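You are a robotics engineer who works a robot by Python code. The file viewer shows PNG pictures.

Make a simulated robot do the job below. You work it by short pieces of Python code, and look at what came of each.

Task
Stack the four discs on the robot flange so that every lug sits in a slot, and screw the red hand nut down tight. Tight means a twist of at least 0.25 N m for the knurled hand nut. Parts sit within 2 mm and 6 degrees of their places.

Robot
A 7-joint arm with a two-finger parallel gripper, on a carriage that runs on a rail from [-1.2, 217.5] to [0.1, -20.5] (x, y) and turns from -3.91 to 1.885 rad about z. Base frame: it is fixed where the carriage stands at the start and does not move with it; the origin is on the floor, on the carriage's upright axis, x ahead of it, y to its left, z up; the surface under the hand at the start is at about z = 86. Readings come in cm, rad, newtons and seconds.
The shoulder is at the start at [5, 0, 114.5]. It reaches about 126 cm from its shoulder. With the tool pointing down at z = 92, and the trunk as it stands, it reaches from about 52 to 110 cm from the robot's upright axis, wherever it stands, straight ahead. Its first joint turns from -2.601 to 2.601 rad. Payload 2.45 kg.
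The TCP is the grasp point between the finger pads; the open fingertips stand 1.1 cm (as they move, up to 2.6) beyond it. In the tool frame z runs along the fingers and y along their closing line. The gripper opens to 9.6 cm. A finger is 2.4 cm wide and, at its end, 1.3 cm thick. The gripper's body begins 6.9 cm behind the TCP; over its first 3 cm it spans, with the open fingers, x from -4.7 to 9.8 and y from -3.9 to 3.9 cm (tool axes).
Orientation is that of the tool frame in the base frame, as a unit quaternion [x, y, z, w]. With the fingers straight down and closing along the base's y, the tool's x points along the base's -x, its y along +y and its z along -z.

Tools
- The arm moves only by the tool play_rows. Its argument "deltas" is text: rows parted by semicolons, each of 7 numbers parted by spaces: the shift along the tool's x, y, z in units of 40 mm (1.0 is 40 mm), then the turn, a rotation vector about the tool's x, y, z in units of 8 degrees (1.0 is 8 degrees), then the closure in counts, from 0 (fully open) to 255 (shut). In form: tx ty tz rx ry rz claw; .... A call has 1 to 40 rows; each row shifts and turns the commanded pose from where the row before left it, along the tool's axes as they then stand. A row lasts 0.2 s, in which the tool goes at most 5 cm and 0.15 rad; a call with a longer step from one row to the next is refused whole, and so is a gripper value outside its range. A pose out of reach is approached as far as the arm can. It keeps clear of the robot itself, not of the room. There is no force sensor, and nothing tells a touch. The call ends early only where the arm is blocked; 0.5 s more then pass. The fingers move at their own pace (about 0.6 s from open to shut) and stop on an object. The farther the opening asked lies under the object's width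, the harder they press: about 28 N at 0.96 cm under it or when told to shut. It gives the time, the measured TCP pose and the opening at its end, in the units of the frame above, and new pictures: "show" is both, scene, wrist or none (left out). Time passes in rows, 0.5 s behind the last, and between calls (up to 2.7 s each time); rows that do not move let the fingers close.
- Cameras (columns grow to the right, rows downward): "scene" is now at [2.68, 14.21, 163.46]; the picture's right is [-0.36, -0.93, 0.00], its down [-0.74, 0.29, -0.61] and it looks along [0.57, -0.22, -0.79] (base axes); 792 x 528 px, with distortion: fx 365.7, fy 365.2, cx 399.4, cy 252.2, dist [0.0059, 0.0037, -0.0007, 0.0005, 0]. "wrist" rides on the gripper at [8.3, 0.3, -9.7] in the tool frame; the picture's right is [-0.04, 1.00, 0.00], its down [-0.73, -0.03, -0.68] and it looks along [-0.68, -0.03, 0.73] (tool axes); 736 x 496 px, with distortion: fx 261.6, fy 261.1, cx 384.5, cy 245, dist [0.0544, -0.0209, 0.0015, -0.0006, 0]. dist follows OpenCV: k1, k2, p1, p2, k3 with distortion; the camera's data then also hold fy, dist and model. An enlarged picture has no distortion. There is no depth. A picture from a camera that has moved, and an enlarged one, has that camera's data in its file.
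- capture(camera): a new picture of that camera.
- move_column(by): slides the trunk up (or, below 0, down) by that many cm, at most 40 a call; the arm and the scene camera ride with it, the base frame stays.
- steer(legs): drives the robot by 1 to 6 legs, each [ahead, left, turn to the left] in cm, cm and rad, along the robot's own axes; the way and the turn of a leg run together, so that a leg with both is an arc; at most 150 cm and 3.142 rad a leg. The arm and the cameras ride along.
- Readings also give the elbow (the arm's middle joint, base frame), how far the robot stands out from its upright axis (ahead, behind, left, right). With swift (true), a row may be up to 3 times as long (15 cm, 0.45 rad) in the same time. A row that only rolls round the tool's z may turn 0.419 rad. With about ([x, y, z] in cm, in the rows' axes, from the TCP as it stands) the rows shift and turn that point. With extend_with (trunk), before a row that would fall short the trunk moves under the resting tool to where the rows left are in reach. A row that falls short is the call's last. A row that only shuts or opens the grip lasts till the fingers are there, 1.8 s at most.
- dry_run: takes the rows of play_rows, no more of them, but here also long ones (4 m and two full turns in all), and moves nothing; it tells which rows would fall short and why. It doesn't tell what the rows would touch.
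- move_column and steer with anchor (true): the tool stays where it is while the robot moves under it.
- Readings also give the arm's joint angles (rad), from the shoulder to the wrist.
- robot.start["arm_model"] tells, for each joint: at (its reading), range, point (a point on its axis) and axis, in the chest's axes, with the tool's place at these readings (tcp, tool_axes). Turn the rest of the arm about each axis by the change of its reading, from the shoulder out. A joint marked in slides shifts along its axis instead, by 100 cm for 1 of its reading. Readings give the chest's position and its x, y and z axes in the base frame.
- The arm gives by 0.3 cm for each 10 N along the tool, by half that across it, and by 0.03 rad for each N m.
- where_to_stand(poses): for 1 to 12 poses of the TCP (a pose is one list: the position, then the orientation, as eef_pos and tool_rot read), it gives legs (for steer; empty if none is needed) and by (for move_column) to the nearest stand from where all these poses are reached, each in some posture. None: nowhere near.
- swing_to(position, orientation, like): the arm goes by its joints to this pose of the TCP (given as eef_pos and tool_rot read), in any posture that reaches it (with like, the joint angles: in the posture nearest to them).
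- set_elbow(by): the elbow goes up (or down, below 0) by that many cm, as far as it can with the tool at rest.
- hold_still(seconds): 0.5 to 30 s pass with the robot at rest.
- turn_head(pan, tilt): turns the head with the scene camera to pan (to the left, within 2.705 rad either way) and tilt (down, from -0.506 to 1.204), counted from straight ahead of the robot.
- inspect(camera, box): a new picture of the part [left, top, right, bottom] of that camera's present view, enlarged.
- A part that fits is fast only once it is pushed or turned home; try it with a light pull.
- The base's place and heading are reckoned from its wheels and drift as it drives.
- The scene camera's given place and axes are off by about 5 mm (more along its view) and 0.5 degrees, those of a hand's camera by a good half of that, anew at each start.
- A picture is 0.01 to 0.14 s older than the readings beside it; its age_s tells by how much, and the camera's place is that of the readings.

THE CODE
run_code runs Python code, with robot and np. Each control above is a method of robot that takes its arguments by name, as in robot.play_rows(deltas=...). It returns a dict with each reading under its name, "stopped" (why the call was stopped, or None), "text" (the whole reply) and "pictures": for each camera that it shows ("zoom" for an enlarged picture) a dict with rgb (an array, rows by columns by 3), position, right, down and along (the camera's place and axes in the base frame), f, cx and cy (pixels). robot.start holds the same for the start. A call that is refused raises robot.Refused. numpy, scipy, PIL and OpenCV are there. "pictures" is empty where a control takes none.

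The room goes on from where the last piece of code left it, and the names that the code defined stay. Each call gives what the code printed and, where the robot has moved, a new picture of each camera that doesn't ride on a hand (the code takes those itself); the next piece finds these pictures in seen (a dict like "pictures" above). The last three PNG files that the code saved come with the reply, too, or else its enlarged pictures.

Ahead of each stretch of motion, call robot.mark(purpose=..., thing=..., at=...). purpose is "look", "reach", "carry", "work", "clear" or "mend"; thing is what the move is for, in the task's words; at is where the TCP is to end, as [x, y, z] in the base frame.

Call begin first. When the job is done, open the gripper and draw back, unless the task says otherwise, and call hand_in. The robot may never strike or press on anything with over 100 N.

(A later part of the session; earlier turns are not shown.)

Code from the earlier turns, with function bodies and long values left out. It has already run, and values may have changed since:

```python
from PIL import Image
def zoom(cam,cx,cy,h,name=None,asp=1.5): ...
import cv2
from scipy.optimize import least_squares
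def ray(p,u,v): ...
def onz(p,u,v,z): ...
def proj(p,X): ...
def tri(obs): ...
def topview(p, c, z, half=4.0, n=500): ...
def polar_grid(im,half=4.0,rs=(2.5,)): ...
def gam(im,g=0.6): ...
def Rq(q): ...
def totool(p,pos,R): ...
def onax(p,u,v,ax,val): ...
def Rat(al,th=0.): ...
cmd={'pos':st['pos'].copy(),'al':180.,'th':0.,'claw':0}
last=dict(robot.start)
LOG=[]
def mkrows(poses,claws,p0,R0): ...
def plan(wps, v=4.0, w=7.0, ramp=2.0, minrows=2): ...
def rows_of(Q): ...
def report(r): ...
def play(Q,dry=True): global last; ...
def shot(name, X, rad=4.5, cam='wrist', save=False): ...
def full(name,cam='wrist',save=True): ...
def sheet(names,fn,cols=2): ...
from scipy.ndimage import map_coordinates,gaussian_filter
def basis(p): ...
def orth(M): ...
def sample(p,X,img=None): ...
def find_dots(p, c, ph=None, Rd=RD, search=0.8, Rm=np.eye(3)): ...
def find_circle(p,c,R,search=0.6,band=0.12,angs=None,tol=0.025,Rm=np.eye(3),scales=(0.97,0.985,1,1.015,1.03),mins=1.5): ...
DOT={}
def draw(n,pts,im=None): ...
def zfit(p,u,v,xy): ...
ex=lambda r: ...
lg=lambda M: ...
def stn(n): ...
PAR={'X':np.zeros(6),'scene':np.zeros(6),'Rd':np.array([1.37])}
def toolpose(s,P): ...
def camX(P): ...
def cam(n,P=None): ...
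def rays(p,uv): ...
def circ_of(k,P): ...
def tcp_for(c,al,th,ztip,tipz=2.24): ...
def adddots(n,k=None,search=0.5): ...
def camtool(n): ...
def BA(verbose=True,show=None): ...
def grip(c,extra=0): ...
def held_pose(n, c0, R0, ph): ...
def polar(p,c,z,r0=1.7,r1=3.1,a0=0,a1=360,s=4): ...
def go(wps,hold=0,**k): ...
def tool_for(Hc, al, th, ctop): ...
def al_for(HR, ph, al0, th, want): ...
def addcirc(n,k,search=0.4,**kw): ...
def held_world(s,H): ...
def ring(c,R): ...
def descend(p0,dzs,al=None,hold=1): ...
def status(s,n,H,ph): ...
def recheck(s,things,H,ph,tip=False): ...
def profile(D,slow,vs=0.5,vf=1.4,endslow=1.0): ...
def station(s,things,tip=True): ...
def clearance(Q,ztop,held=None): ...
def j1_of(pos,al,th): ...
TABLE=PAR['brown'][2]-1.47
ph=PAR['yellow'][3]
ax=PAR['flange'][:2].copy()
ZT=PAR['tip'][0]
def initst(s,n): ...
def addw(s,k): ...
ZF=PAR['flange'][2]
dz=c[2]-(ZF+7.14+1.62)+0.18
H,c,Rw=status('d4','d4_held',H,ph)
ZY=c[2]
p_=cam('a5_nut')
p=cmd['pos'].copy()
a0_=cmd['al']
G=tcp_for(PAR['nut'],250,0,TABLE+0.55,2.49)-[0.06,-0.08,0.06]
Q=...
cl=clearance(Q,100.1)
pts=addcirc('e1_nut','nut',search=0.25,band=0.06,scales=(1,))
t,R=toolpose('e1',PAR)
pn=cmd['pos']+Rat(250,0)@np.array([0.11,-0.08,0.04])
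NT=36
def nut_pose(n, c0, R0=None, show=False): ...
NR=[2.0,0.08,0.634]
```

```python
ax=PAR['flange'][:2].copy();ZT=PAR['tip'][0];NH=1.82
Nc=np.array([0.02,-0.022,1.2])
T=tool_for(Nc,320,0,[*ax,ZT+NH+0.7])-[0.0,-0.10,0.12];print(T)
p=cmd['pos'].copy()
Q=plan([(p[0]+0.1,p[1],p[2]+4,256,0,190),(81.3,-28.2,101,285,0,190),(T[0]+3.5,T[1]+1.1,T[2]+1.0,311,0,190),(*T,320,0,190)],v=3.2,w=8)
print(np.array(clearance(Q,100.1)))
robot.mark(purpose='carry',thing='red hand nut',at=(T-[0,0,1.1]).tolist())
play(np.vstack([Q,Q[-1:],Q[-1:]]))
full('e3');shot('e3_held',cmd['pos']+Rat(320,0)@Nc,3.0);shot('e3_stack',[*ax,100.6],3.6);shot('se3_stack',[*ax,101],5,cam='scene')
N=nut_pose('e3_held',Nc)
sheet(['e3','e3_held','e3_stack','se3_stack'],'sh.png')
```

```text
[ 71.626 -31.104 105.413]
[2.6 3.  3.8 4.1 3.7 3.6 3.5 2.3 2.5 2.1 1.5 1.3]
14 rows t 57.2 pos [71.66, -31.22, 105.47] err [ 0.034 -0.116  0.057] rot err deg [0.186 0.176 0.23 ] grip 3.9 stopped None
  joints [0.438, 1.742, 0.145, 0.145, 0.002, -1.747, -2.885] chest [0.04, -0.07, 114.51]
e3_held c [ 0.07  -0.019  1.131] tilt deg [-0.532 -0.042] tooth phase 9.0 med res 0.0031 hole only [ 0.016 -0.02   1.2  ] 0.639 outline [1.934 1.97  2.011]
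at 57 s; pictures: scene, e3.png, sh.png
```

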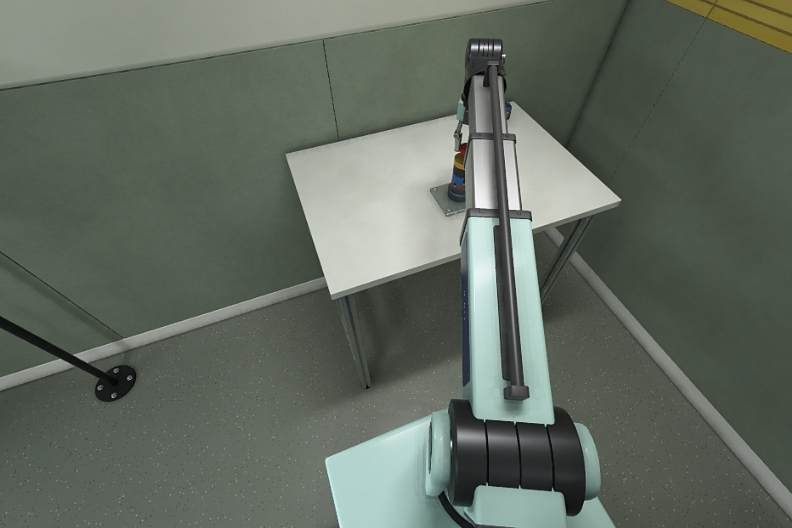

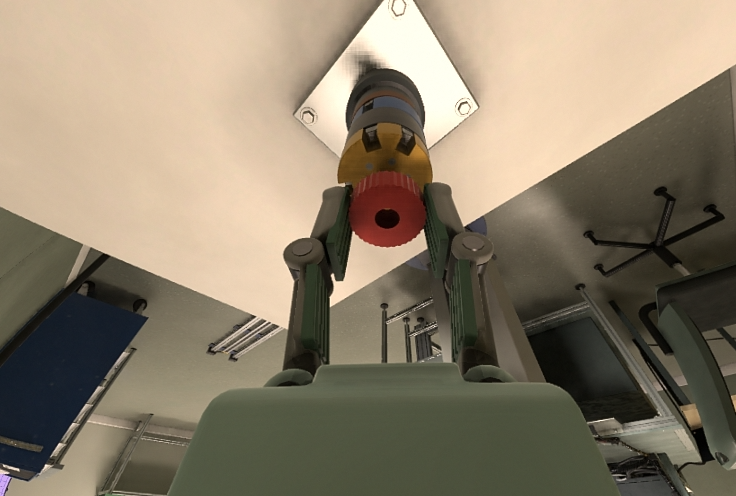

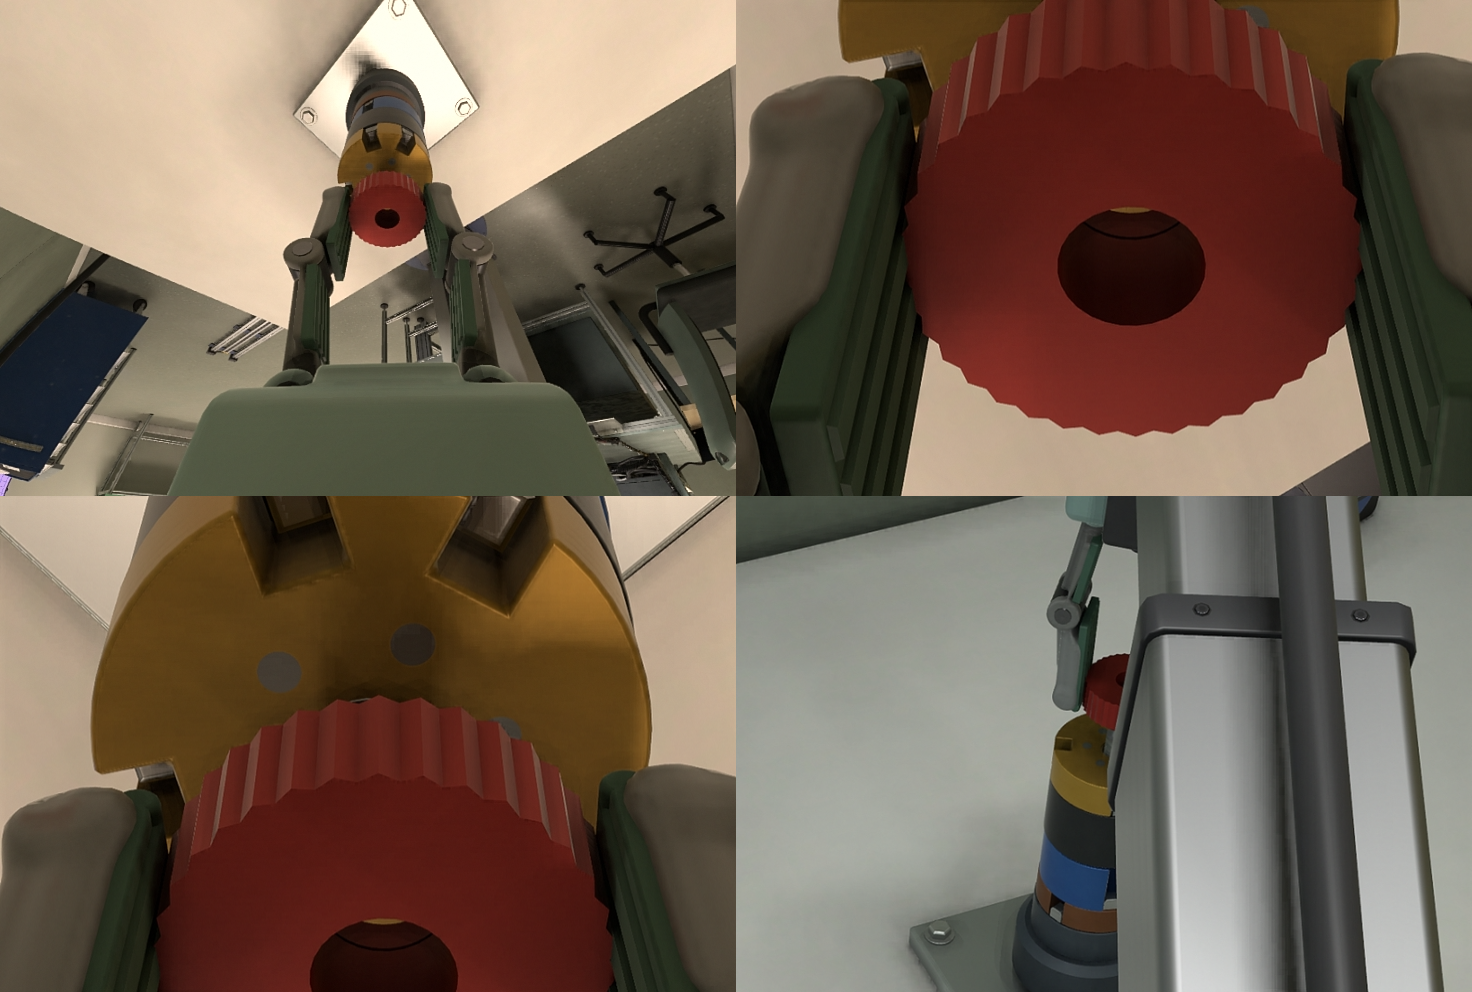

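```python
def dots_local(n,k,ks):
    p=cam(n);c=PAR[k][:3];out=[];s=0.01;g=np.arange(-0.6,0.6,s);A,B=np.meshgrid(g,g,indexing='ij')
    for j in ks:
        a_=np.radians(PAR[k][3]+60*j);c0=c+PAR['Rd'][0]*np.array([np.cos(a_),np.sin(a_),0])
        im=np.nan_to_num(sample(p,c0+np.stack([A,B,0*A],-1)))+5;f=im[...,2]/(im[...,0]+im[...,1])*2
        x=y=0
        for it in range(5):
            r=np.hypot(A-x,B-y);fi=np.median(f[r<0.12]);fo=np.median(f[(r>0.28)&(r<0.35)]);m=r<0.33
            w=np.clip(((f[m]-fo)/(fi-fo+1e-9)-0.3)*2.5,0,1);x=(A[m]*w).sum()/w.sum();y=(B[m]*w).sum()/w.sum()
        area=w.sum()*s*s
        if 0.125<area<0.18 and fi-fo>0.2: out.append((j,*proj(p,c0+[x,y,0])[0]))
        print('  dot',j,round(x,3),round(y,3),round(area,3),round(fi-fo,2))
    if out: DOT[n]=(k,out)
PAR['yellowS']=np.array([71.674,-31.177,PAR['flange'][2]+8.743,0.0])
dots_local('d4_tip','yellowS',[1,2,3,4,5])
initst('e3','e3_held');dots_local('e3_stack','yellowS',[5,6]);addw('e3','w2')
BA(show=['e3','yellowS','flange','tip','X'])
def nut_status(s,n,guess):
    N=nut_pose(n,guess);t,R=toolpose(s,PAR);c=t+R@N[0];Rw=R@N[1]
    print('nut top',c,'offset',c[:2]-PAR['flange'][:2],'top above yellow',round(c[2]-PAR['yellowS'][2],3),'normal',Rw[:,2]);return N,c
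N,c=nut_status('e3','e3_held',Nc)
t,R=toolpose('e3',PAR);print('with Nc',t+R@np.array([0.016,-0.02,1.2])-PAR['flange'][:3])
# thread pitch and start, from the close picture of the tip
p_=cam('a6_tip');az=np.arctan2(*(p_['position'][:2]-ax)[::-1]);zs=np.arange(ZT,ZT-2.0,-0.004);aa=az+np.radians(np.arange(-75,75,0.5))
X=np.stack([ax[0]+0.6*np.cos(aa)[None]+0*zs[:,None],ax[1]+0.6*np.sin(aa)[None]+0*zs[:,None],zs[:,None]+0*aa],-1)
ims=[]
for nn in('a6_tip','c4_tip'):
    p_=cam(nn);az=np.arctan2(*(p_['position'][:2]-PAR['flange'][:2])[::-1]);aa=az+np.radians(np.arange(-75,75,0.5))
    X=np.stack([PAR['flange'][0]+0.6*np.cos(aa)[None]+0*zs[:,None],PAR['flange'][1]+0.6*np.sin(aa)[None]+0*zs[:,None],zs[:,None]+0*aa],-1)
    im=np.nan_to_num(sample(p_,X)).astype(np.uint8).copy()
    for d in np.arange(0,2,0.1): cv2.line(im,(0,int(d/0.004)),(12,int(d/0.004)),(255,0,0));cv2.putText(im,'%.1f'%d,(14,int(d/0.004)+4),0,0.35,(255,0,0))
    ims.append(im)
Image.fromarray(cv2.resize(np.hstack(ims),None,fx=1.6,fy=1.6)).save('tv.png')
```

```text
dot 1 0.022 -0.003 0.152 0.49
  dot 2 0.019 -0.003 0.151 0.48
  dot 3 -0.048 0.003 0.183 0.49
  dot 4 0.006 -0.003 0.15 0.47
  dot 5 0.005 -0.004 0.152 0.46
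  dot 5 0.108 -0.064 0.148 0.42
  dot 6 0.103 -0.07 0.148 0.46
e3_w2 {'c': array([ 76.475, -25.475,  87.334]), 'R': np.float64(0.7780384553935448), 'n': 89, 'rms': 0.0036800601816579658}
X [-0.194 -0.108  0.227 -0.014 -0.093  0.285] +- [0.024 0.019 0.086 0.044 0.048 0.067]
flange [ 71.665 -31.193  91.892   2.892] +- [0.019 0.019 0.088 0.004]
tip [101.802   0.361] +- [0.087 0.001]
yellowS [ 71.699 -31.174 100.63   -0.144] +- [0.021 0.019 0.089 0.134]
e3 [-0.046 -0.136  0.081  0.327  0.124  0.098] +- [0.036 0.032 0.04  0.077 0.091 0.113]
large: {'pa7': 0.8, 'pb5': 0.72, 'e1': 0.88}
e3_held c [ 0.061 -0.012  1.143] tilt deg [-0.52  -0.064] tooth phase 9.0 med res 0.0032 hole only [ 0.016 -0.013  1.2  ] 0.6386 outline [1.933 1.969 2.009]
nut top [ 71.632 -31.263 104.352] offset [-0.033 -0.07 ] top above yellow 3.721 normal [0.009 0.001 1.   ]
with Nc [-0.063 -0.034 12.402]
at 57 s; pictures: tv.png
```

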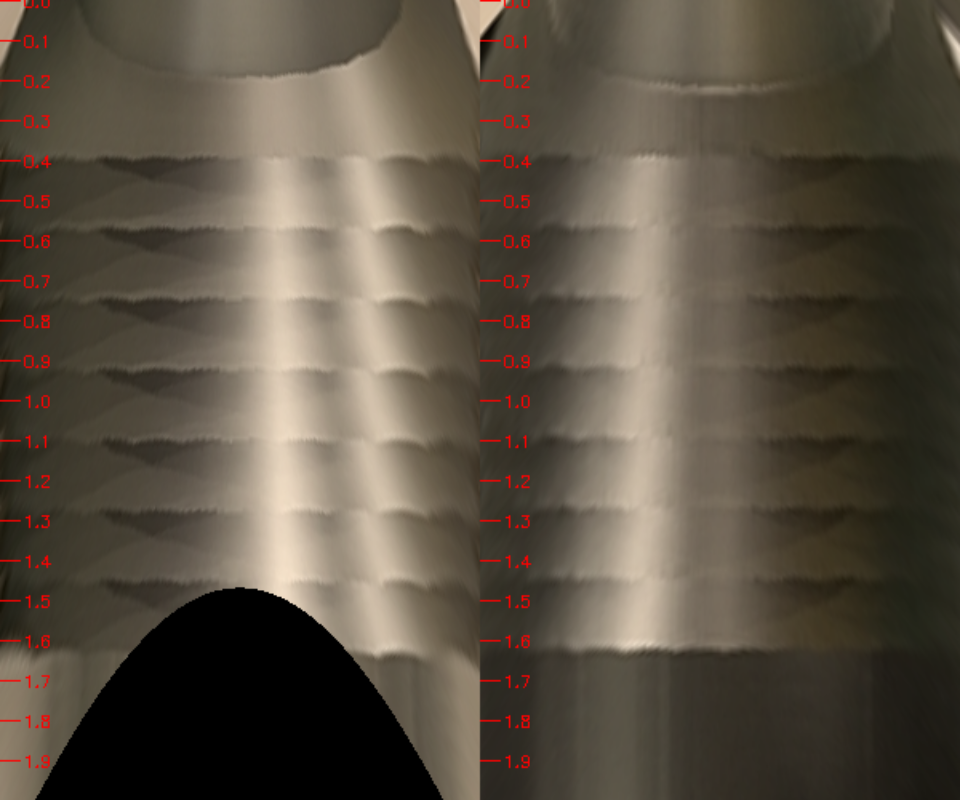

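```python
descend(cmd['pos']+[0.05,0.05,0],[0.15,0.45,0.75,1.0,1.2,1.3],hold=0)
def nutcheck(s,dots=True,ws=()):
    full(s,save=False);shot(s+'_held',[*ax,102.8],3.0);shot(s+'_stack',[*ax,100.6],3.8)
    initst(s,s+'_held')
    for w_ in ws: addw(s,w_)
    return
nutcheck('e4',ws=['w2']);dots_local('e4_stack','yellowS',[5,6])
BA(show=['e4'])
N,c=nut_status('e4','e4_held',Nc)
shot('se4_stack',[*ax,101],5,cam='scene')
sheet(['e4_stack','se4_stack'],'sh.png')
```

```text
6 rows t 58.7 pos [71.59, -31.22, 104.25] err [-0.086 -0.166  0.137] rot err deg [ 0.068 -0.147  0.122] grip 3.9 stopped None
  joints [0.438, 1.726, 0.141, 0.141, 0.003, -1.723, -2.882] chest [0.04, -0.08, 114.51]
e4_w2 {'c': array([ 76.323, -25.421,  87.315]), 'R': np.float64(0.7808418181985776), 'n': 88, 'rms': 0.0041037081220466004}
  dot 5 -0.037 0.039 0.24 0.0
  dot 6 -0.087 -0.069 0.21 0.01
e4 [-0.075 -0.116  0.143  0.134 -0.236  0.072] +- [0.036 0.039 0.049 0.101 0.107 0.124]
large: {'pa7': 0.8, 'pb5': 0.72, 'e1': 0.89}
e4_held c [ 0.045 -0.014  1.177] tilt deg [-0.181 -0.076] tooth phase 7.97 med res 0.0033 hole only [ 0.027 -0.015  1.2  ] 0.6374 outline [1.933 1.965 2.001]
nut top [ 71.65  -31.185 103.08 ] offset [-0.014  0.012] top above yellow 2.447 normal [-0.001 -0.001  1.   ]
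at 59 s; pictures: scene, sh.png
```

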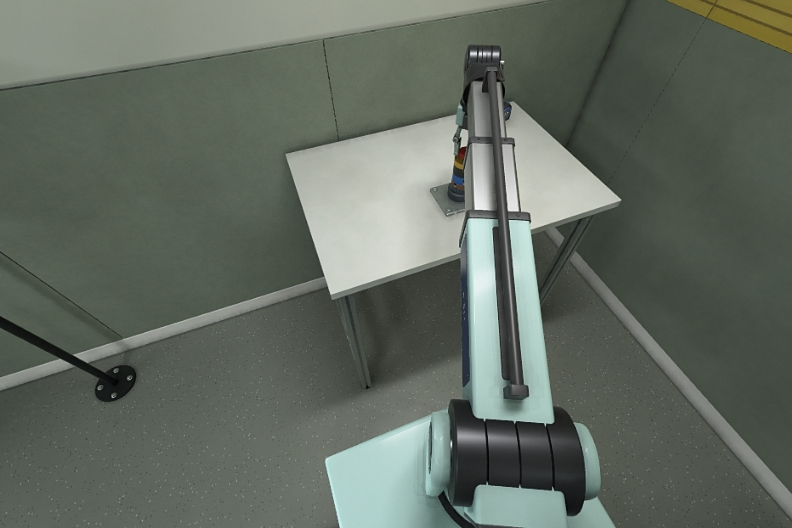

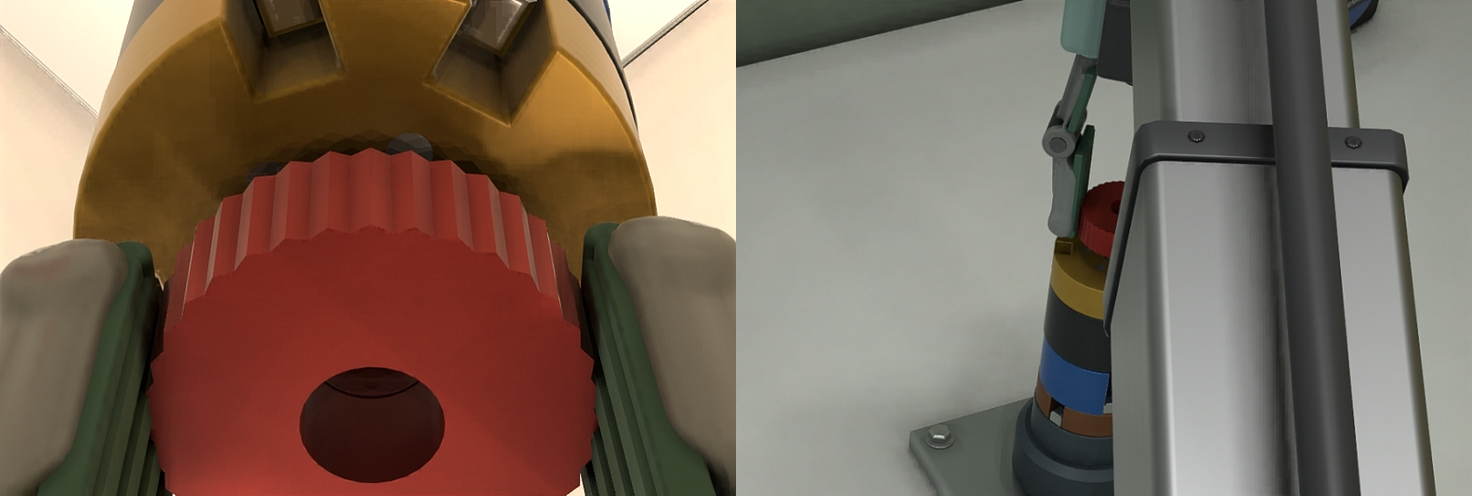

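```python
def roll_steps(D,vmax=23.0,end=(16,8)):
    s=np.sign(D);D=abs(D);head=[8,16];tail=list(end);rest=D-sum(head)-sum(tail);n=int(np.ceil(rest/vmax))
    return s*np.cumsum(head+[rest/n]*n+tail)
def roll_rows(pos,al0,al1,claw,dz=0.,**k):
    S=roll_steps(al1-al0,**k)
    return [[pos[0],pos[1],pos[2]-dz*d/(al1-al0),al0+d,0,claw] for d in S]
robot.mark(purpose='work',thing='red hand nut',at=(cmd['pos']-[0,0,0.3]).tolist())
p=cmd['pos']+[0.02,0,-0.14]
try:
    play(np.array([[*p,320,0,190]]+roll_rows(p,320,-12,190,dz=0.16)));SHIFT_OK=True
except robot.Refused as e:
    print('refused',e);SHIFT_OK=False
    p=p-[0,0,0.08]
    play(np.array([[*p,320,0,190]]+roll_rows(p,320,-12,190)))
nutcheck('e5',ws=['w2'])
BA(show=['e5'])
N,c=nut_status('e5','e5_held',Nc)
shot('se5_stack',[*ax,101],5,cam='scene')
sheet(['e5_stack','se5_stack'],'sh.png')
```

```text
18 rows t 62.8 pos [71.63, -30.97, 104.09] err [-0.066  0.084  0.277] rot err deg [-0.012 -0.114  0.066] grip 3.9 stopped None
  joints [0.436, 1.723, 0.143, 0.143, 0.0, -1.723, 2.911] chest [0.01, -0.06, 114.51]
e5_w2 {'c': array([ 76.431, -25.314,  87.317]), 'R': np.float64(0.803009851344853), 'n': 77, 'rms': 0.00842454960234339}
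e5 [-0.096 -0.08   0.257  0.033 -0.029  0.02 ] +- [0.035 0.043 0.05  0.109 0.104 0.125]
large: {'pa7': 0.8, 'pb5': 0.72, 'pe5': 0.82, 'e1': 0.88}
e5_held c [ 0.051 -0.003  1.18 ] tilt deg [-0.115  0.174] tooth phase 7.68 med res 0.0035 hole only [ 0.035 -0.004  1.2  ] 0.6364 outline [1.926 1.958 1.99 ]
nut top [ 71.651 -31.141 102.89 ] offset [-0.017  0.051] top above yellow 2.269 normal [-0.003  0.002  1.   ]
at 63 s; pictures: scene, sh.png
```

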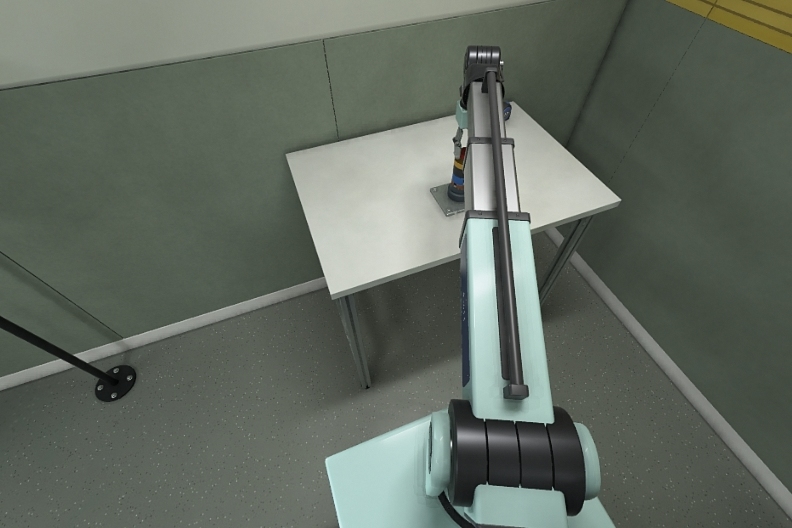

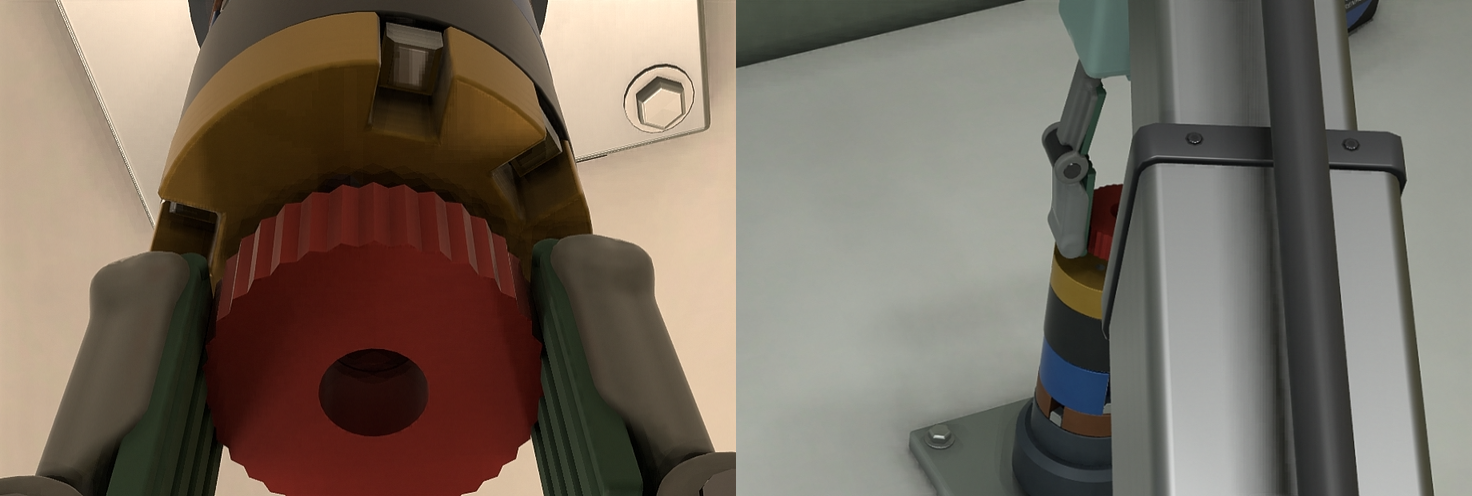

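```python
def stroke(al_start,al_end,up,dxy=(0,0),vmax=23.0,end=(16,8)):
    p=cmd['pos'].copy();a1=cmd['al'];p2=p+[dxy[0],dxy[1],up]
    rows=[[*p,a1,0,112]]
    S=roll_steps(al_start-a1)
    rows+=[[*(p+(p2-p)*min(1,3*d/S[-1])),a1+d,0,112] for d in S]
    rows+=[[*p2,al_start,0,190]]*2
    rows+=roll_rows(p2,al_start,al_end,190,dz=0.175*(al_start-al_end)/360,vmax=vmax,end=end)
    return play(np.array(rows))
robot.mark(purpose='work',thing='red hand nut',at=(cmd['pos']+[0,0,0.04]).tolist())
stroke(318,-12,0.2,dxy=(0.03,-0.03))
nutcheck('e6',ws=['w2'])
BA(show=['e6'])
N,c=nut_status('e6','e6_held',Nc)
def yrim(s):
    n=s+'_stack';al=cmd['al']
    pts,i=find_circle(cam(n),PAR['yellowS'][:3]-[0,0,0.04],2.87,search=0.12,band=0.05,scales=(1,),angs=al+np.arange(-75,76,1.5),mins=0.6,tol=0.015);print(n,i,PAR['yellowS']);return pts
shot('se6_stack',[*ax,101],5,cam='scene')
sheet([draw('e6_stack',yrim('e6')),'se6_stack'],'sh.png')
```

```text
37 rows t 71.8 pos [71.7, -31.21, 103.95] err [-0.026 -0.126  0.097] rot err deg [-0.114  0.012 -0.174] grip 3.9 stopped None
  joints [0.436, 1.721, 0.143, 0.143, -0.002, -1.721, 2.916] chest [0.04, -0.07, 114.51]
e6_w2 {'c': array([ 76.357, -25.43 ,  87.305]), 'R': np.float64(0.81667265259484), 'n': 79, 'rms': 0.0078069342209909996}
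e6 [-0.052 -0.112  0.128  0.036 -0.055 -0.13 ] +- [0.035 0.037 0.05  0.103 0.104 0.125]
large: {'pa7': 0.8, 'pb5': 0.72, 'pe5': 0.84, 'e1': 0.88}
e6_held c [-0.038 -0.003  1.227] tilt deg [0.066 0.147] tooth phase 7.6 med res 0.0027 hole only [-0.019 -0.003  1.2  ] 0.6336 outline [1.922 1.95  1.986]
nut top [ 71.639 -31.184 102.754] offset [-0.029  0.011] top above yellow 2.129 normal [-0.004 -0.001  1.   ]
e6_stack {'c': array([ 71.733, -31.179, 100.585]), 'R': np.float64(2.879367860139016), 'n': 74, 'rms': 0.004920968903766766} [ 71.702 -31.176 100.625  -0.142]
at 72 s; pictures: scene, sh.png
```

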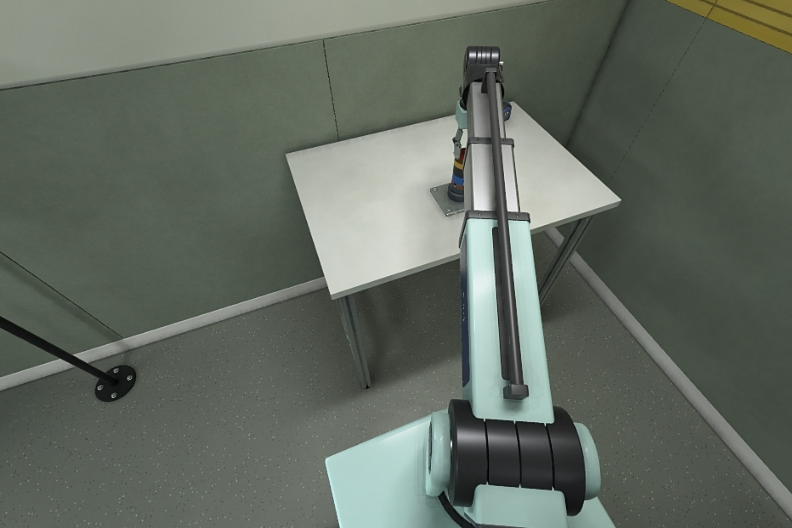

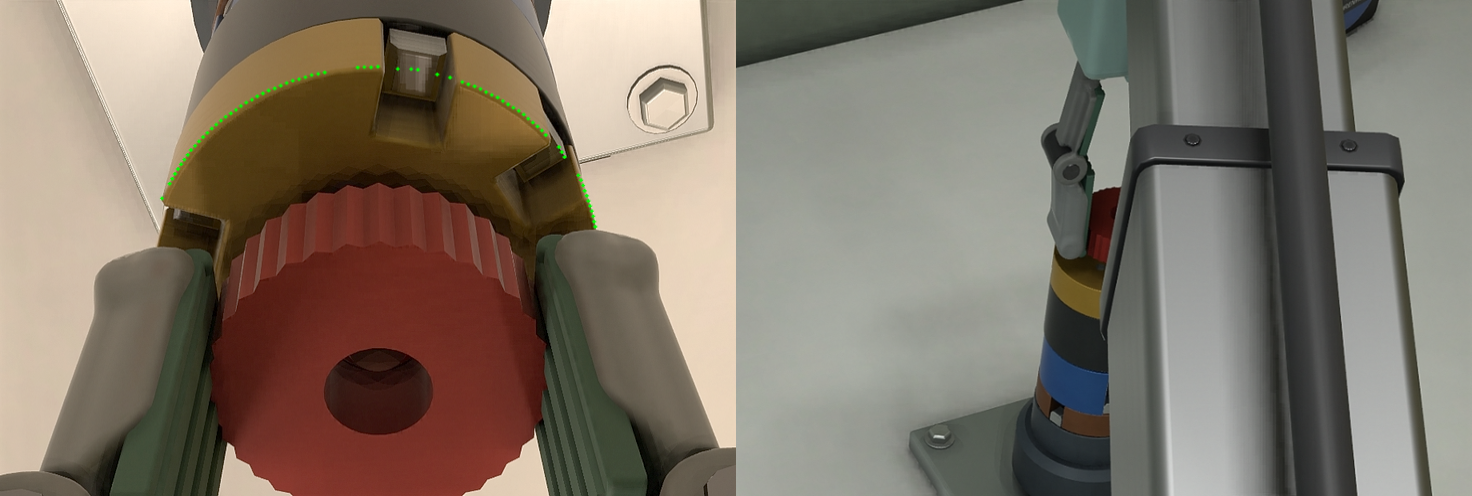

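```python
robot.mark(purpose='work',thing='red hand nut',at=(cmd['pos']+[0,0,-0.16]).tolist())
stroke(318,-12,0.02)
nutcheck('e7',ws=['w2'])
BA(show=['e7'])
N,c=nut_status('e7','e7_held',Nc)
shot('se7_stack',[*ax,101],5,cam='scene')
sheet([draw('e7_stack',yrim('e7')),'se7_stack'],'sh.png')
```

```text
37 rows t 81.0 pos [71.72, -31.04, 103.96] err [-0.006  0.044  0.248] rot err deg [-0.24  -0.09  -0.288] grip 3.84 stopped None
  joints [0.436, 1.719, 0.141, 0.141, -0.003, -1.717, 2.92] chest [0.03, -0.06, 114.51]
e7_w2 {'c': array([ 76.463, -25.329,  87.308]), 'R': np.float64(0.8024953967879264), 'n': 83, 'rms': 0.007518938335118984}
e7 [-0.045 -0.1    0.174 -0.165  0.02  -0.269] +- [0.034 0.042 0.052 0.109 0.105 0.127]
large: {'pa7': 0.79, 'pb5': 0.72, 'pe5': 0.82, 'pe7': 0.86, 'e1': 0.88}
e7_held c [-0.001  0.002  1.299] tilt deg [0.261 0.063] tooth phase 7.14 med res 0.0033 hole only [0.072 0.004 1.2  ] 0.6294 outline [1.909 1.941 1.977]
nut top [ 71.679 -31.19  102.588] offset [0.007 0.002] top above yellow 1.972 normal [-0.002 -0.001  1.   ]
e7_stack {'c': array([ 71.767, -31.185, 100.576]), 'R': np.float64(2.8851714908721435), 'n': 72, 'rms': 0.005202464335175758} [ 71.705 -31.173 100.616  -0.142]
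at 81 s; pictures: scene, sh.png
```

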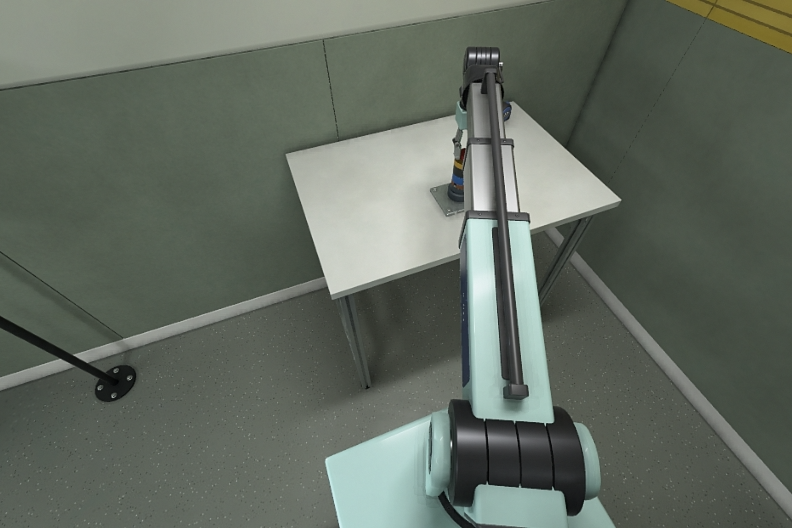

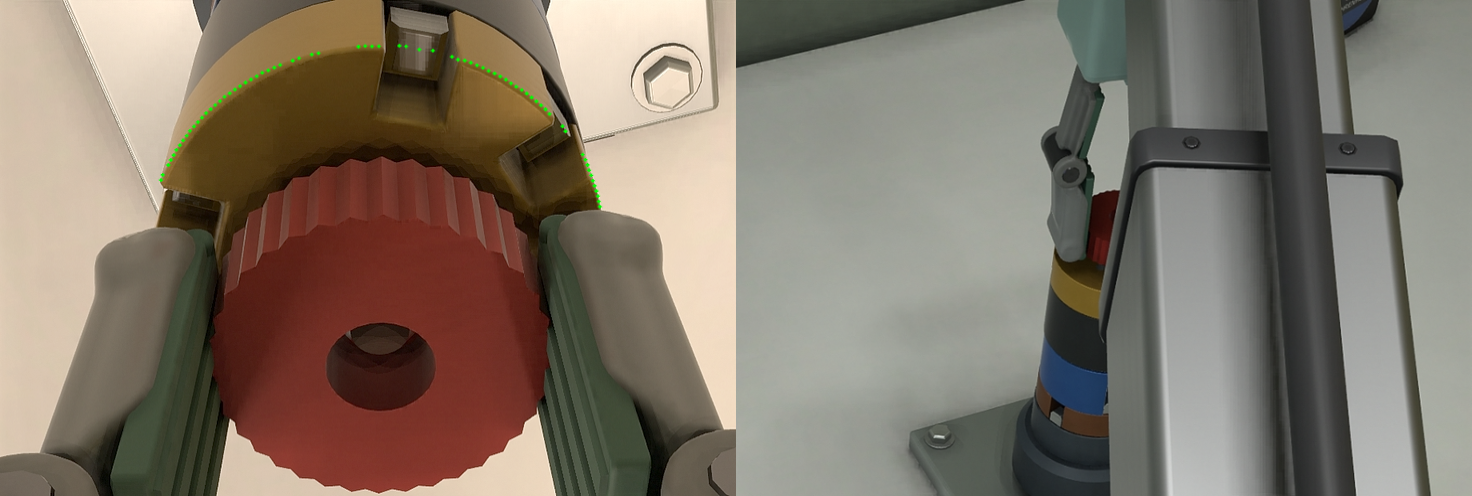

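```python
robot.mark(purpose='work',thing='red hand nut',at=(cmd['pos']+[0,0,-0.16]).tolist())
p_before=cmd['pos'].copy()
stroke(318,60,-0.04)
def lag():
    r=last;R=Rq(r['tool_rot']);e=lg(R@Rat(cmd['al'],0).T)[2]
    j=r['joint angles'];al_j=180-np.degrees(j[0]+j[6])
    print('lag deg: by pose %.2f, by joints %.2f'%(np.degrees(e),al_j-cmd['al']))
lag()
nutcheck('e8',ws=['w1','w2'])
BA(show=['e8'])
N,c=nut_status('e8','e8_held',Nc)
shot('se8_stack',[*ax,101],5,cam='scene')
sheet([draw('e8_stack',yrim('e8')),'se8_stack'],'sh.png')
print([(round(180-np.degrees(l['joint angles'][0]+l['joint angles'][6]),2)) for l in LOG[-6:]])
```

```text
34 rows t 89.4 pos [71.5, -31.11, 103.64] err [-0.226 -0.026  0.093] rot err deg [-0.198 -0.115  0.001] grip 3.84 stopped None
  joints [0.436, 1.717, 0.141, 0.141, -0.002, -1.714, 1.658] chest [0.01, -0.08, 114.51]
lag deg: by pose 0.00, by joints 0.02
e8_w1 {'c': array([ 66.82 , -25.402,  87.296]), 'R': np.float64(0.8013887068278802), 'n': 82, 'rms': 0.010227802635761882}
e8_w2 {'c': array([ 76.369, -25.355,  87.299]), 'R': np.float64(0.8048651958742863), 'n': 57, 'rms': 0.006120467486367944}
e8 [-0.088 -0.095  0.165 -0.078 -0.043 -0.02 ] +- [0.034 0.034 0.028 0.105 0.102 0.057]
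large: {'pa7': 0.8, 'pb5': 0.71, 'pe5': 0.81, 'pe7': 0.86, 'pe8': 0.79, 'e1': 0.85}
e8_held c [0.048 0.004 1.197] tilt deg [0.205 0.271] tooth phase 6.83 med res 0.0034 hole only [0.044 0.004 1.2  ] 0.6358 outline [1.92  1.952 1.989]
nut top [ 71.666 -31.141 102.515] offset [-0.005  0.048] top above yellow 1.907 normal [-0.    -0.005  1.   ]
e8_stack {'c': array([ 71.698, -31.198, 100.568]), 'R': np.float64(2.924175539230765), 'n': 61, 'rms': 0.007806579246609696} [ 71.703 -31.17  100.608  -0.136]
[np.float64(320.2), np.float64(320.03), np.float64(-11.77), np.float64(-12.06), np.float64(-12.28), np.float64(60.02)]
at 89 s; pictures: scene, sh.png
```

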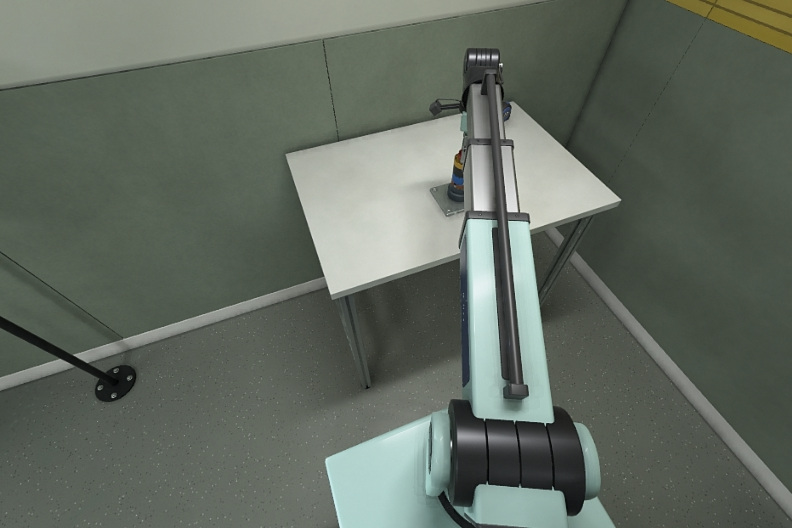

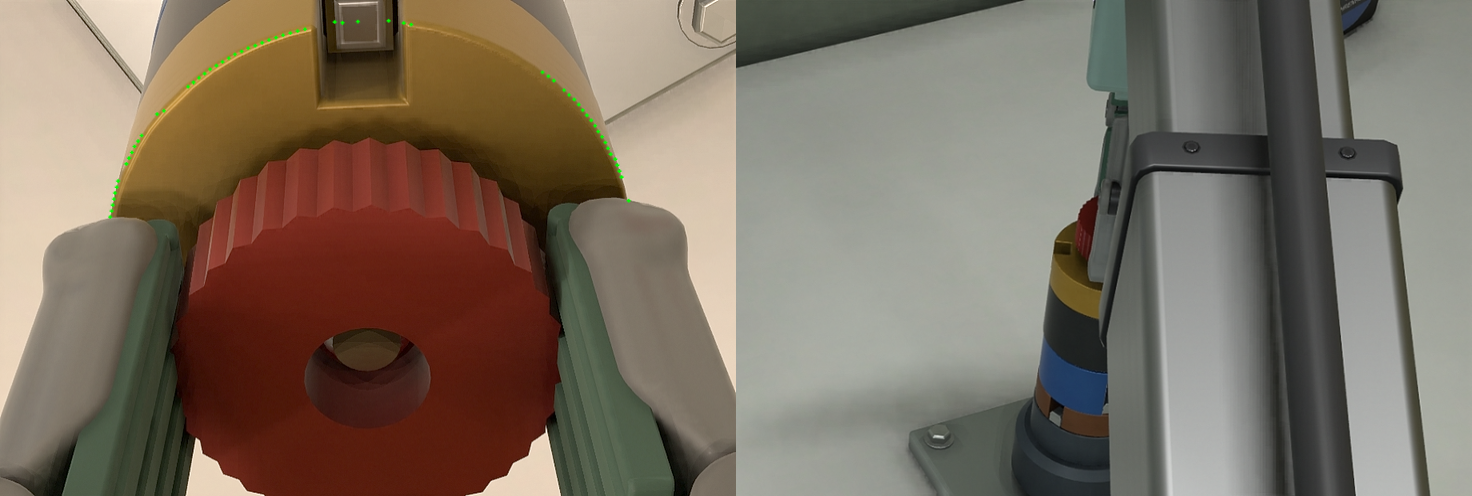

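```python
def turn(al1,step=11.,dz=None,claw=190):
    a0=cmd['al'];n=int(np.ceil(abs(al1-a0)/step));dz=0.175*(a0-al1)/360 if dz is None else dz
    f=np.cumsum([0.6]+[1]*(n-1)+[0.5]);f/=f[-1];p=cmd['pos']
    return play(np.array([[p[0],p[1],p[2]-dz*u,a0+(al1-a0)*u,0,claw] for u in f]))
turn(-12);lag()
nutcheck('e9',ws=['w2'])
BA(show=['e9'])
N,c=nut_status('e9','e9_held',Nc)
shot('se9_stack',[*ax,101],5,cam='scene')
sheet([draw('e9_stack',yrim('e9')),'se9_stack'],'sh.png')
```

```text
8 rows t 91.5 pos [71.5, -31.09, 103.61] err [-0.226 -0.006  0.098] rot err deg [ 0.012  0.114 -0.288] grip 3.84 stopped None
  joints [0.436, 1.716, 0.141, 0.141, -0.003, -1.719, 2.918] chest [0.02, -0.06, 114.51]
lag deg: by pose -0.29, by joints -0.17
e9_w2 {'c': array([ 76.41 , -25.341,  87.295]), 'R': np.float64(0.8016375755616751), 'n': 83, 'rms': 0.008098466479462477}
e9 [-0.128 -0.079  0.079 -0.016  0.116 -0.241] +- [0.035 0.037 0.048 0.102 0.105 0.126]
large: {'pa7': 0.8, 'pb5': 0.71, 'pe5': 0.81, 'pe7': 0.86, 'pe8': 0.79, 'e1': 0.85}
e9_held c [0.039 0.004 1.207] tilt deg [0.13  0.266] tooth phase 6.82 med res 0.0034 hole only [0.044 0.004 1.2  ] 0.6337 outline [1.922 1.95  1.986]
nut top [ 71.633 -31.176 102.384] offset [-0.037  0.012] top above yellow 1.776 normal [-0.003 -0.001  1.   ]
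e9_stack {'c': array([ 71.709, -31.229, 100.567]), 'R': np.float64(2.8605074774072508), 'n': 70, 'rms': 0.008237463079742081} [ 71.702 -31.169 100.607  -0.137]
at 91 s; pictures: scene, sh.png
```

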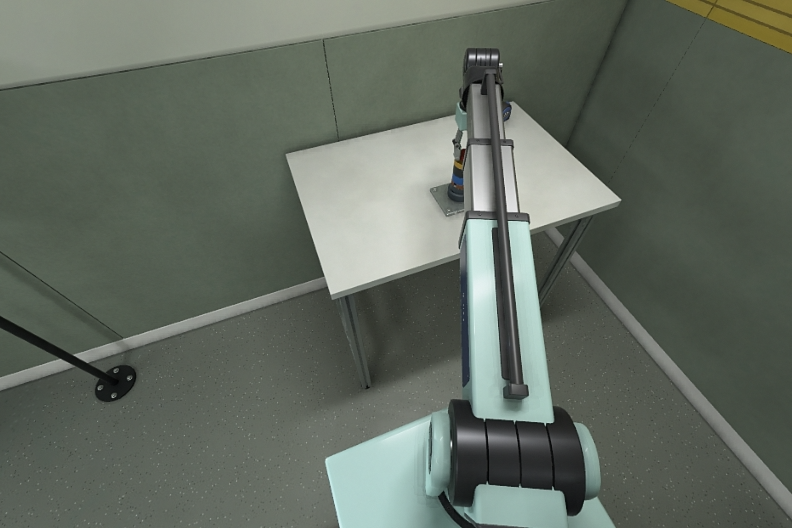

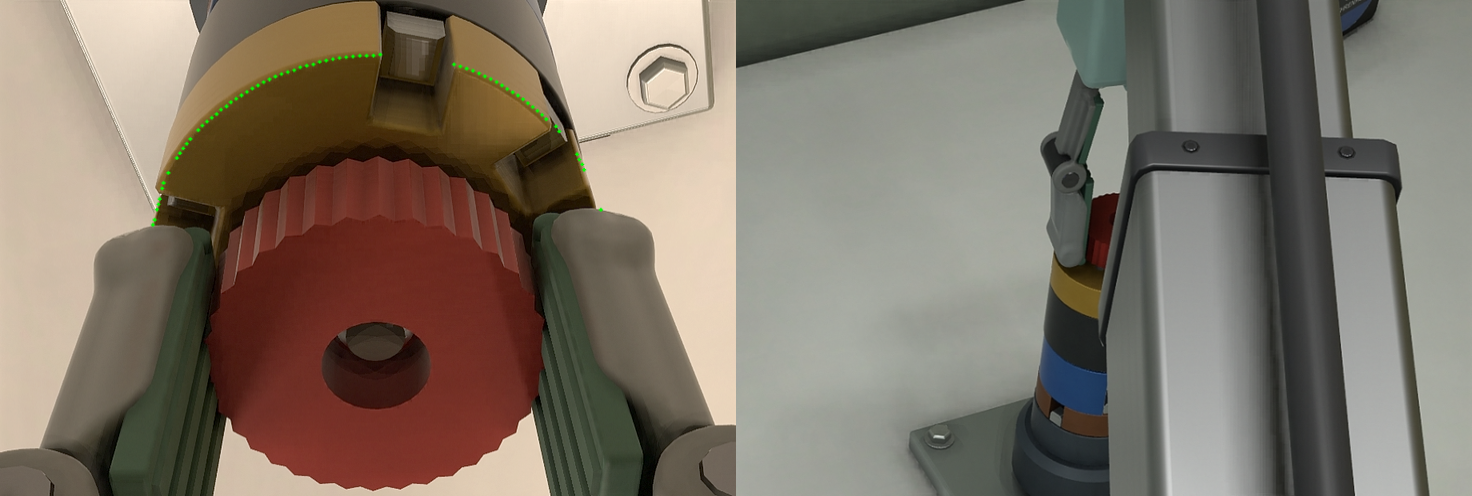

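```python
robot.mark(purpose='work',thing='red hand nut',at=cmd['pos'].tolist())
p=cmd['pos'].copy();a1=cmd['al'];p2=p+[-0.02,0,0.02]
S=roll_steps(178-a1)
rows=[[*p,a1,0,112]]+[[*p2,a1+d,0,112] for d in S]+[[*p2,178,0,200]]*2
rows+=[[*(p2-[0,0,0.02*d/50]),178-d,0,200] for d in (5,14,23,32,41,47,50)]
play(np.array(rows));lag()
nutcheck('f1',ws=['w1'])
BA(show=['f1'])
N,c=nut_status('f1','f1_held',Nc)
shot('sf1_stack',[*ax,101],5,cam='scene')
sheet([draw('f1_stack',yrim('f1')),'sf1_stack'],'sh.png')
```

```text
21 rows t 97.0 pos [71.53, -31.13, 103.66] err [-0.176 -0.046  0.148] rot err deg [0.    0.    0.305] grip 3.92 stopped None
  joints [0.436, 1.717, 0.141, 0.141, 0.0, -1.716, 0.468] chest [0.03, -0.09, 114.51]
lag deg: by pose 0.30, by joints 0.20
f1_w1 {'c': array([ 66.734, -25.395,  87.283]), 'R': np.float64(0.8079497421325365), 'n': 58, 'rms': 0.003173819400605522}
f1 [-0.052 -0.107  0.15   0.001 -0.07   0.156] +- [0.035 0.033 0.049 0.102 0.104 0.129]
large: {'pa7': 0.8, 'pb5': 0.71, 'pe5': 0.81, 'pe7': 0.86, 'pe8': 0.79, 'e1': 0.85}
f1_held c [0.065 0.004 1.292] tilt deg [0.061 0.189] tooth phase 6.18 med res 0.0035 hole only [0.132 0.006 1.2  ] 0.6306 outline [1.909 1.937 1.972]
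nut top [ 71.619 -31.137 102.37 ] offset [-0.049  0.049] top above yellow 1.777 normal [ 0.002 -0.002  1.   ]
f1_stack {'c': array([ 71.706, -31.145, 100.553]), 'R': np.float64(2.9117675681225252), 'n': 74, 'rms': 0.008106701086842317} [ 71.7   -31.167 100.593  -0.141]
at 97 s; pictures: scene, sh.png
```

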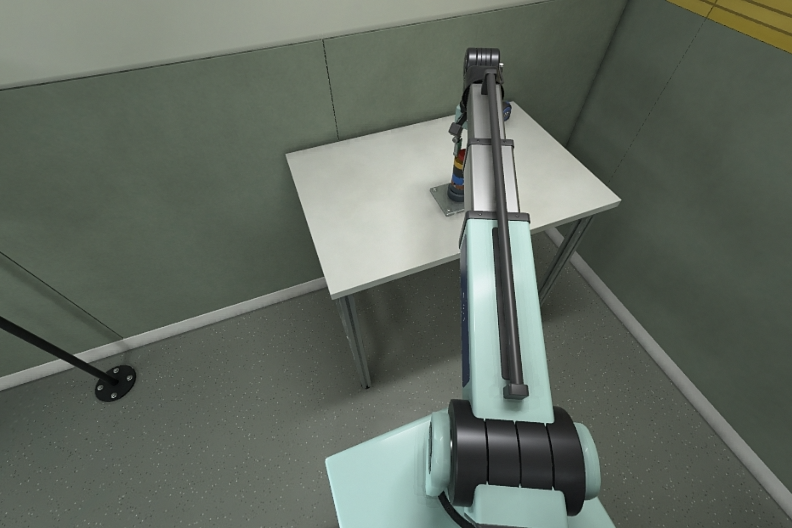

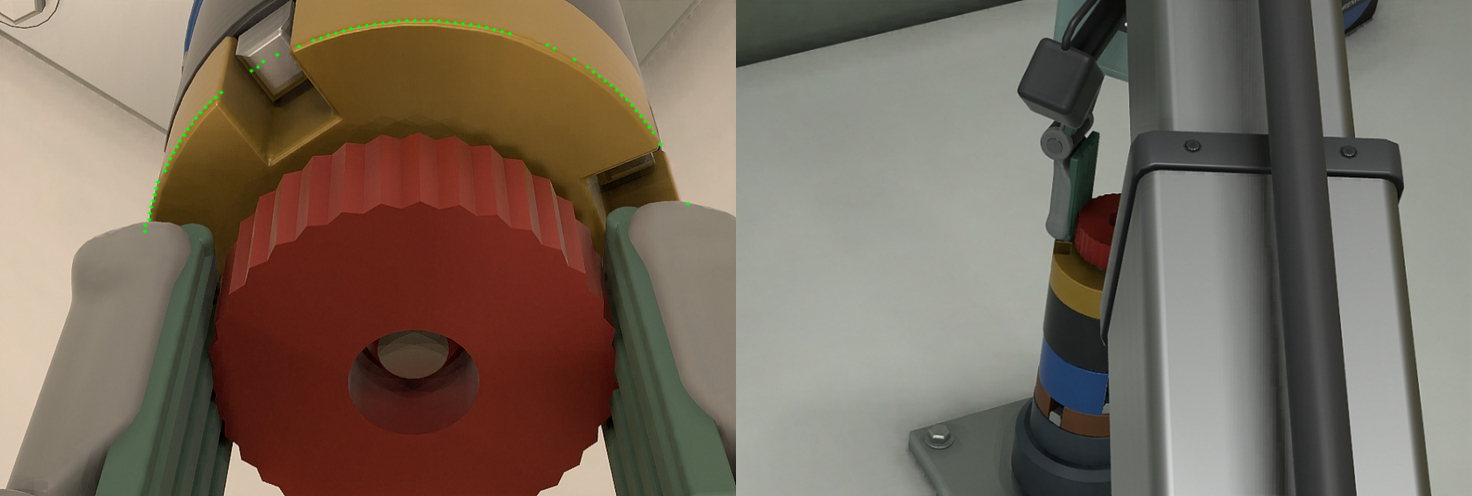

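```python
turn(93,step=8,claw=200);lag()
nutcheck('f2',ws=['w1','w2'])
BA(show=['f2'])
N,c=nut_status('f2','f2_held',Nc)
shot('sf2_stack',[*ax,101],5,cam='scene')
sheet([draw('f2_stack',yrim('f2')),'sf2_stack'],'sh.png')
```

```text
6 rows t 98.6 pos [71.51, -31.14, 103.64] err [-0.196 -0.056  0.145] rot err deg [-0.079 -0.083  0.324] grip 3.92 stopped None
  joints [0.438, 1.717, 0.141, 0.141, 0.0, -1.716, 1.077] chest [0.04, -0.07, 114.51]
lag deg: by pose 0.32, by joints 0.20
f2_w1 {'c': array([ 66.71 , -25.414,  87.269]), 'R': np.float64(0.806879235848689), 'n': 89, 'rms': 0.011218449406644099}
f2_w2 {'c': array([ 76.314, -25.378,  87.28 ]), 'R': np.float64(0.7817477409363804), 'n': 90, 'rms': 0.004393522597778694}
f2 [-0.078 -0.118  0.141  0.014 -0.119  0.249] +- [0.032 0.033 0.024 0.104 0.1   0.055]
large: {'pa7': 0.8, 'pb5': 0.72, 'pe5': 0.8, 'pe7': 0.85, 'pe8': 0.79, 'e1': 0.86}
f2_held c [0.064 0.007 1.302] tilt deg [0.121 0.14 ] tooth phase 6.21 med res 0.0033 hole only [0.138 0.009 1.2  ] 0.6305 outline [1.904 1.936 1.972]
nut top [ 71.634 -31.137 102.334] offset [-0.031  0.047] top above yellow 1.75 normal [ 0.    -0.003  1.   ]
f2_stack {'c': array([ 71.733, -31.117, 100.544]), 'R': np.float64(2.8637240933267134), 'n': 62, 'rms': 0.0074908370340586745} [ 71.698 -31.165 100.584  -0.143]
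at 99 s; pictures: scene, sh.png
```

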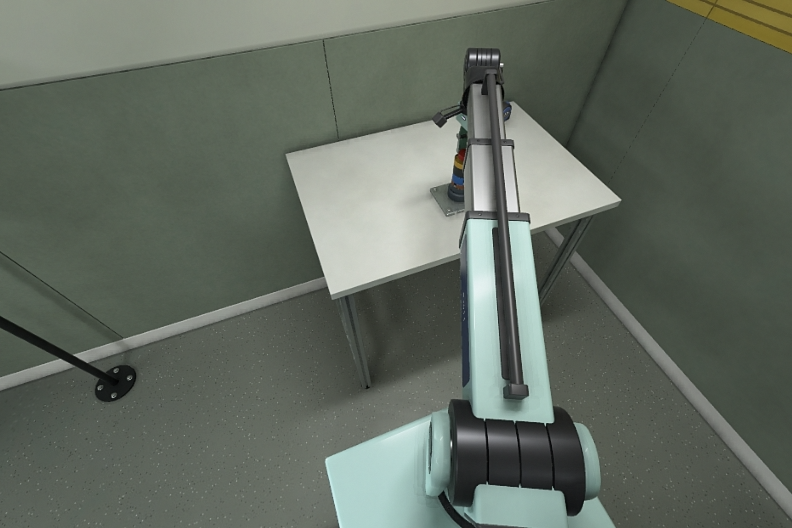

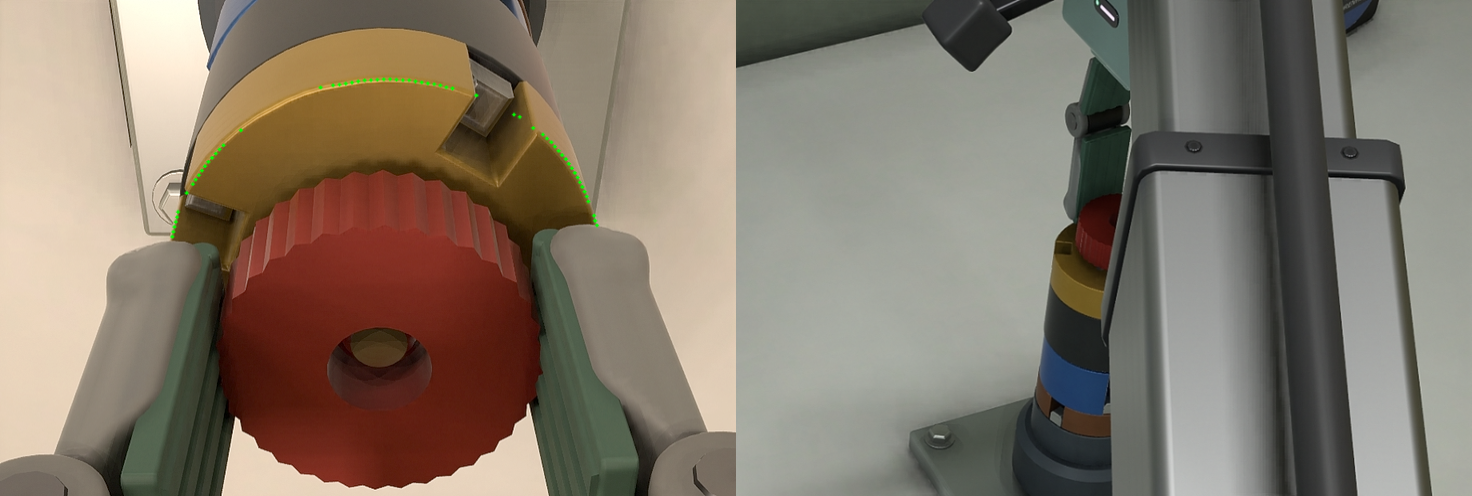

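```python
turn(48,step=9,claw=200);lag()
nutcheck('f3',ws=['w2'])
BA(show=['f3'])
N,c=nut_status('f3','f3_held',Nc)
shot('sf3_stack',[*ax,101],5,cam='scene')
sheet([draw('f3_stack',yrim('f3')),'sf3_stack'],'sh.png')
```

```text
6 rows t 100.2 pos [71.47, -31.14, 103.63] err [-0.236 -0.056  0.157] rot err deg [-0.151  0.058  0.67 ] grip 3.84 stopped None
  joints [0.436, 1.717, 0.141, 0.141, -0.003, -1.716, 1.857] chest [0.03, -0.08, 114.51]
lag deg: by pose 0.67, by joints 0.62
f3_w2 {'c': array([ 76.268, -25.338,  87.272]), 'R': np.float64(0.794829174290274), 'n': 59, 'rms': 0.007932371943334272}
f3 [-0.145 -0.119  0.177 -0.091 -0.083  0.457] +- [0.034 0.035 0.05  0.106 0.105 0.137]
large: {'pa7': 0.8, 'pb5': 0.73, 'pe5': 0.8, 'pe7': 0.86, 'pe8': 0.78, 'pf3': 0.86, 'e1': 0.86}
f3_held c [0.095 0.01  1.298] tilt deg [0.094 0.251] tooth phase 3.77 med res 0.0032 hole only [0.167 0.013 1.2  ] 0.63 outline [1.903 1.934 1.97 ]
nut top [ 71.634 -31.141 102.352] offset [-0.028  0.042] top above yellow 1.771 normal [-0.003 -0.003  1.   ]
f3_stack {'c': array([ 71.694, -31.154, 100.542]), 'R': np.float64(2.8438637416854866), 'n': 59, 'rms': 0.007070685286870285} [ 71.696 -31.163 100.582  -0.145]
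at 100 s; pictures: scene, sh.png
```

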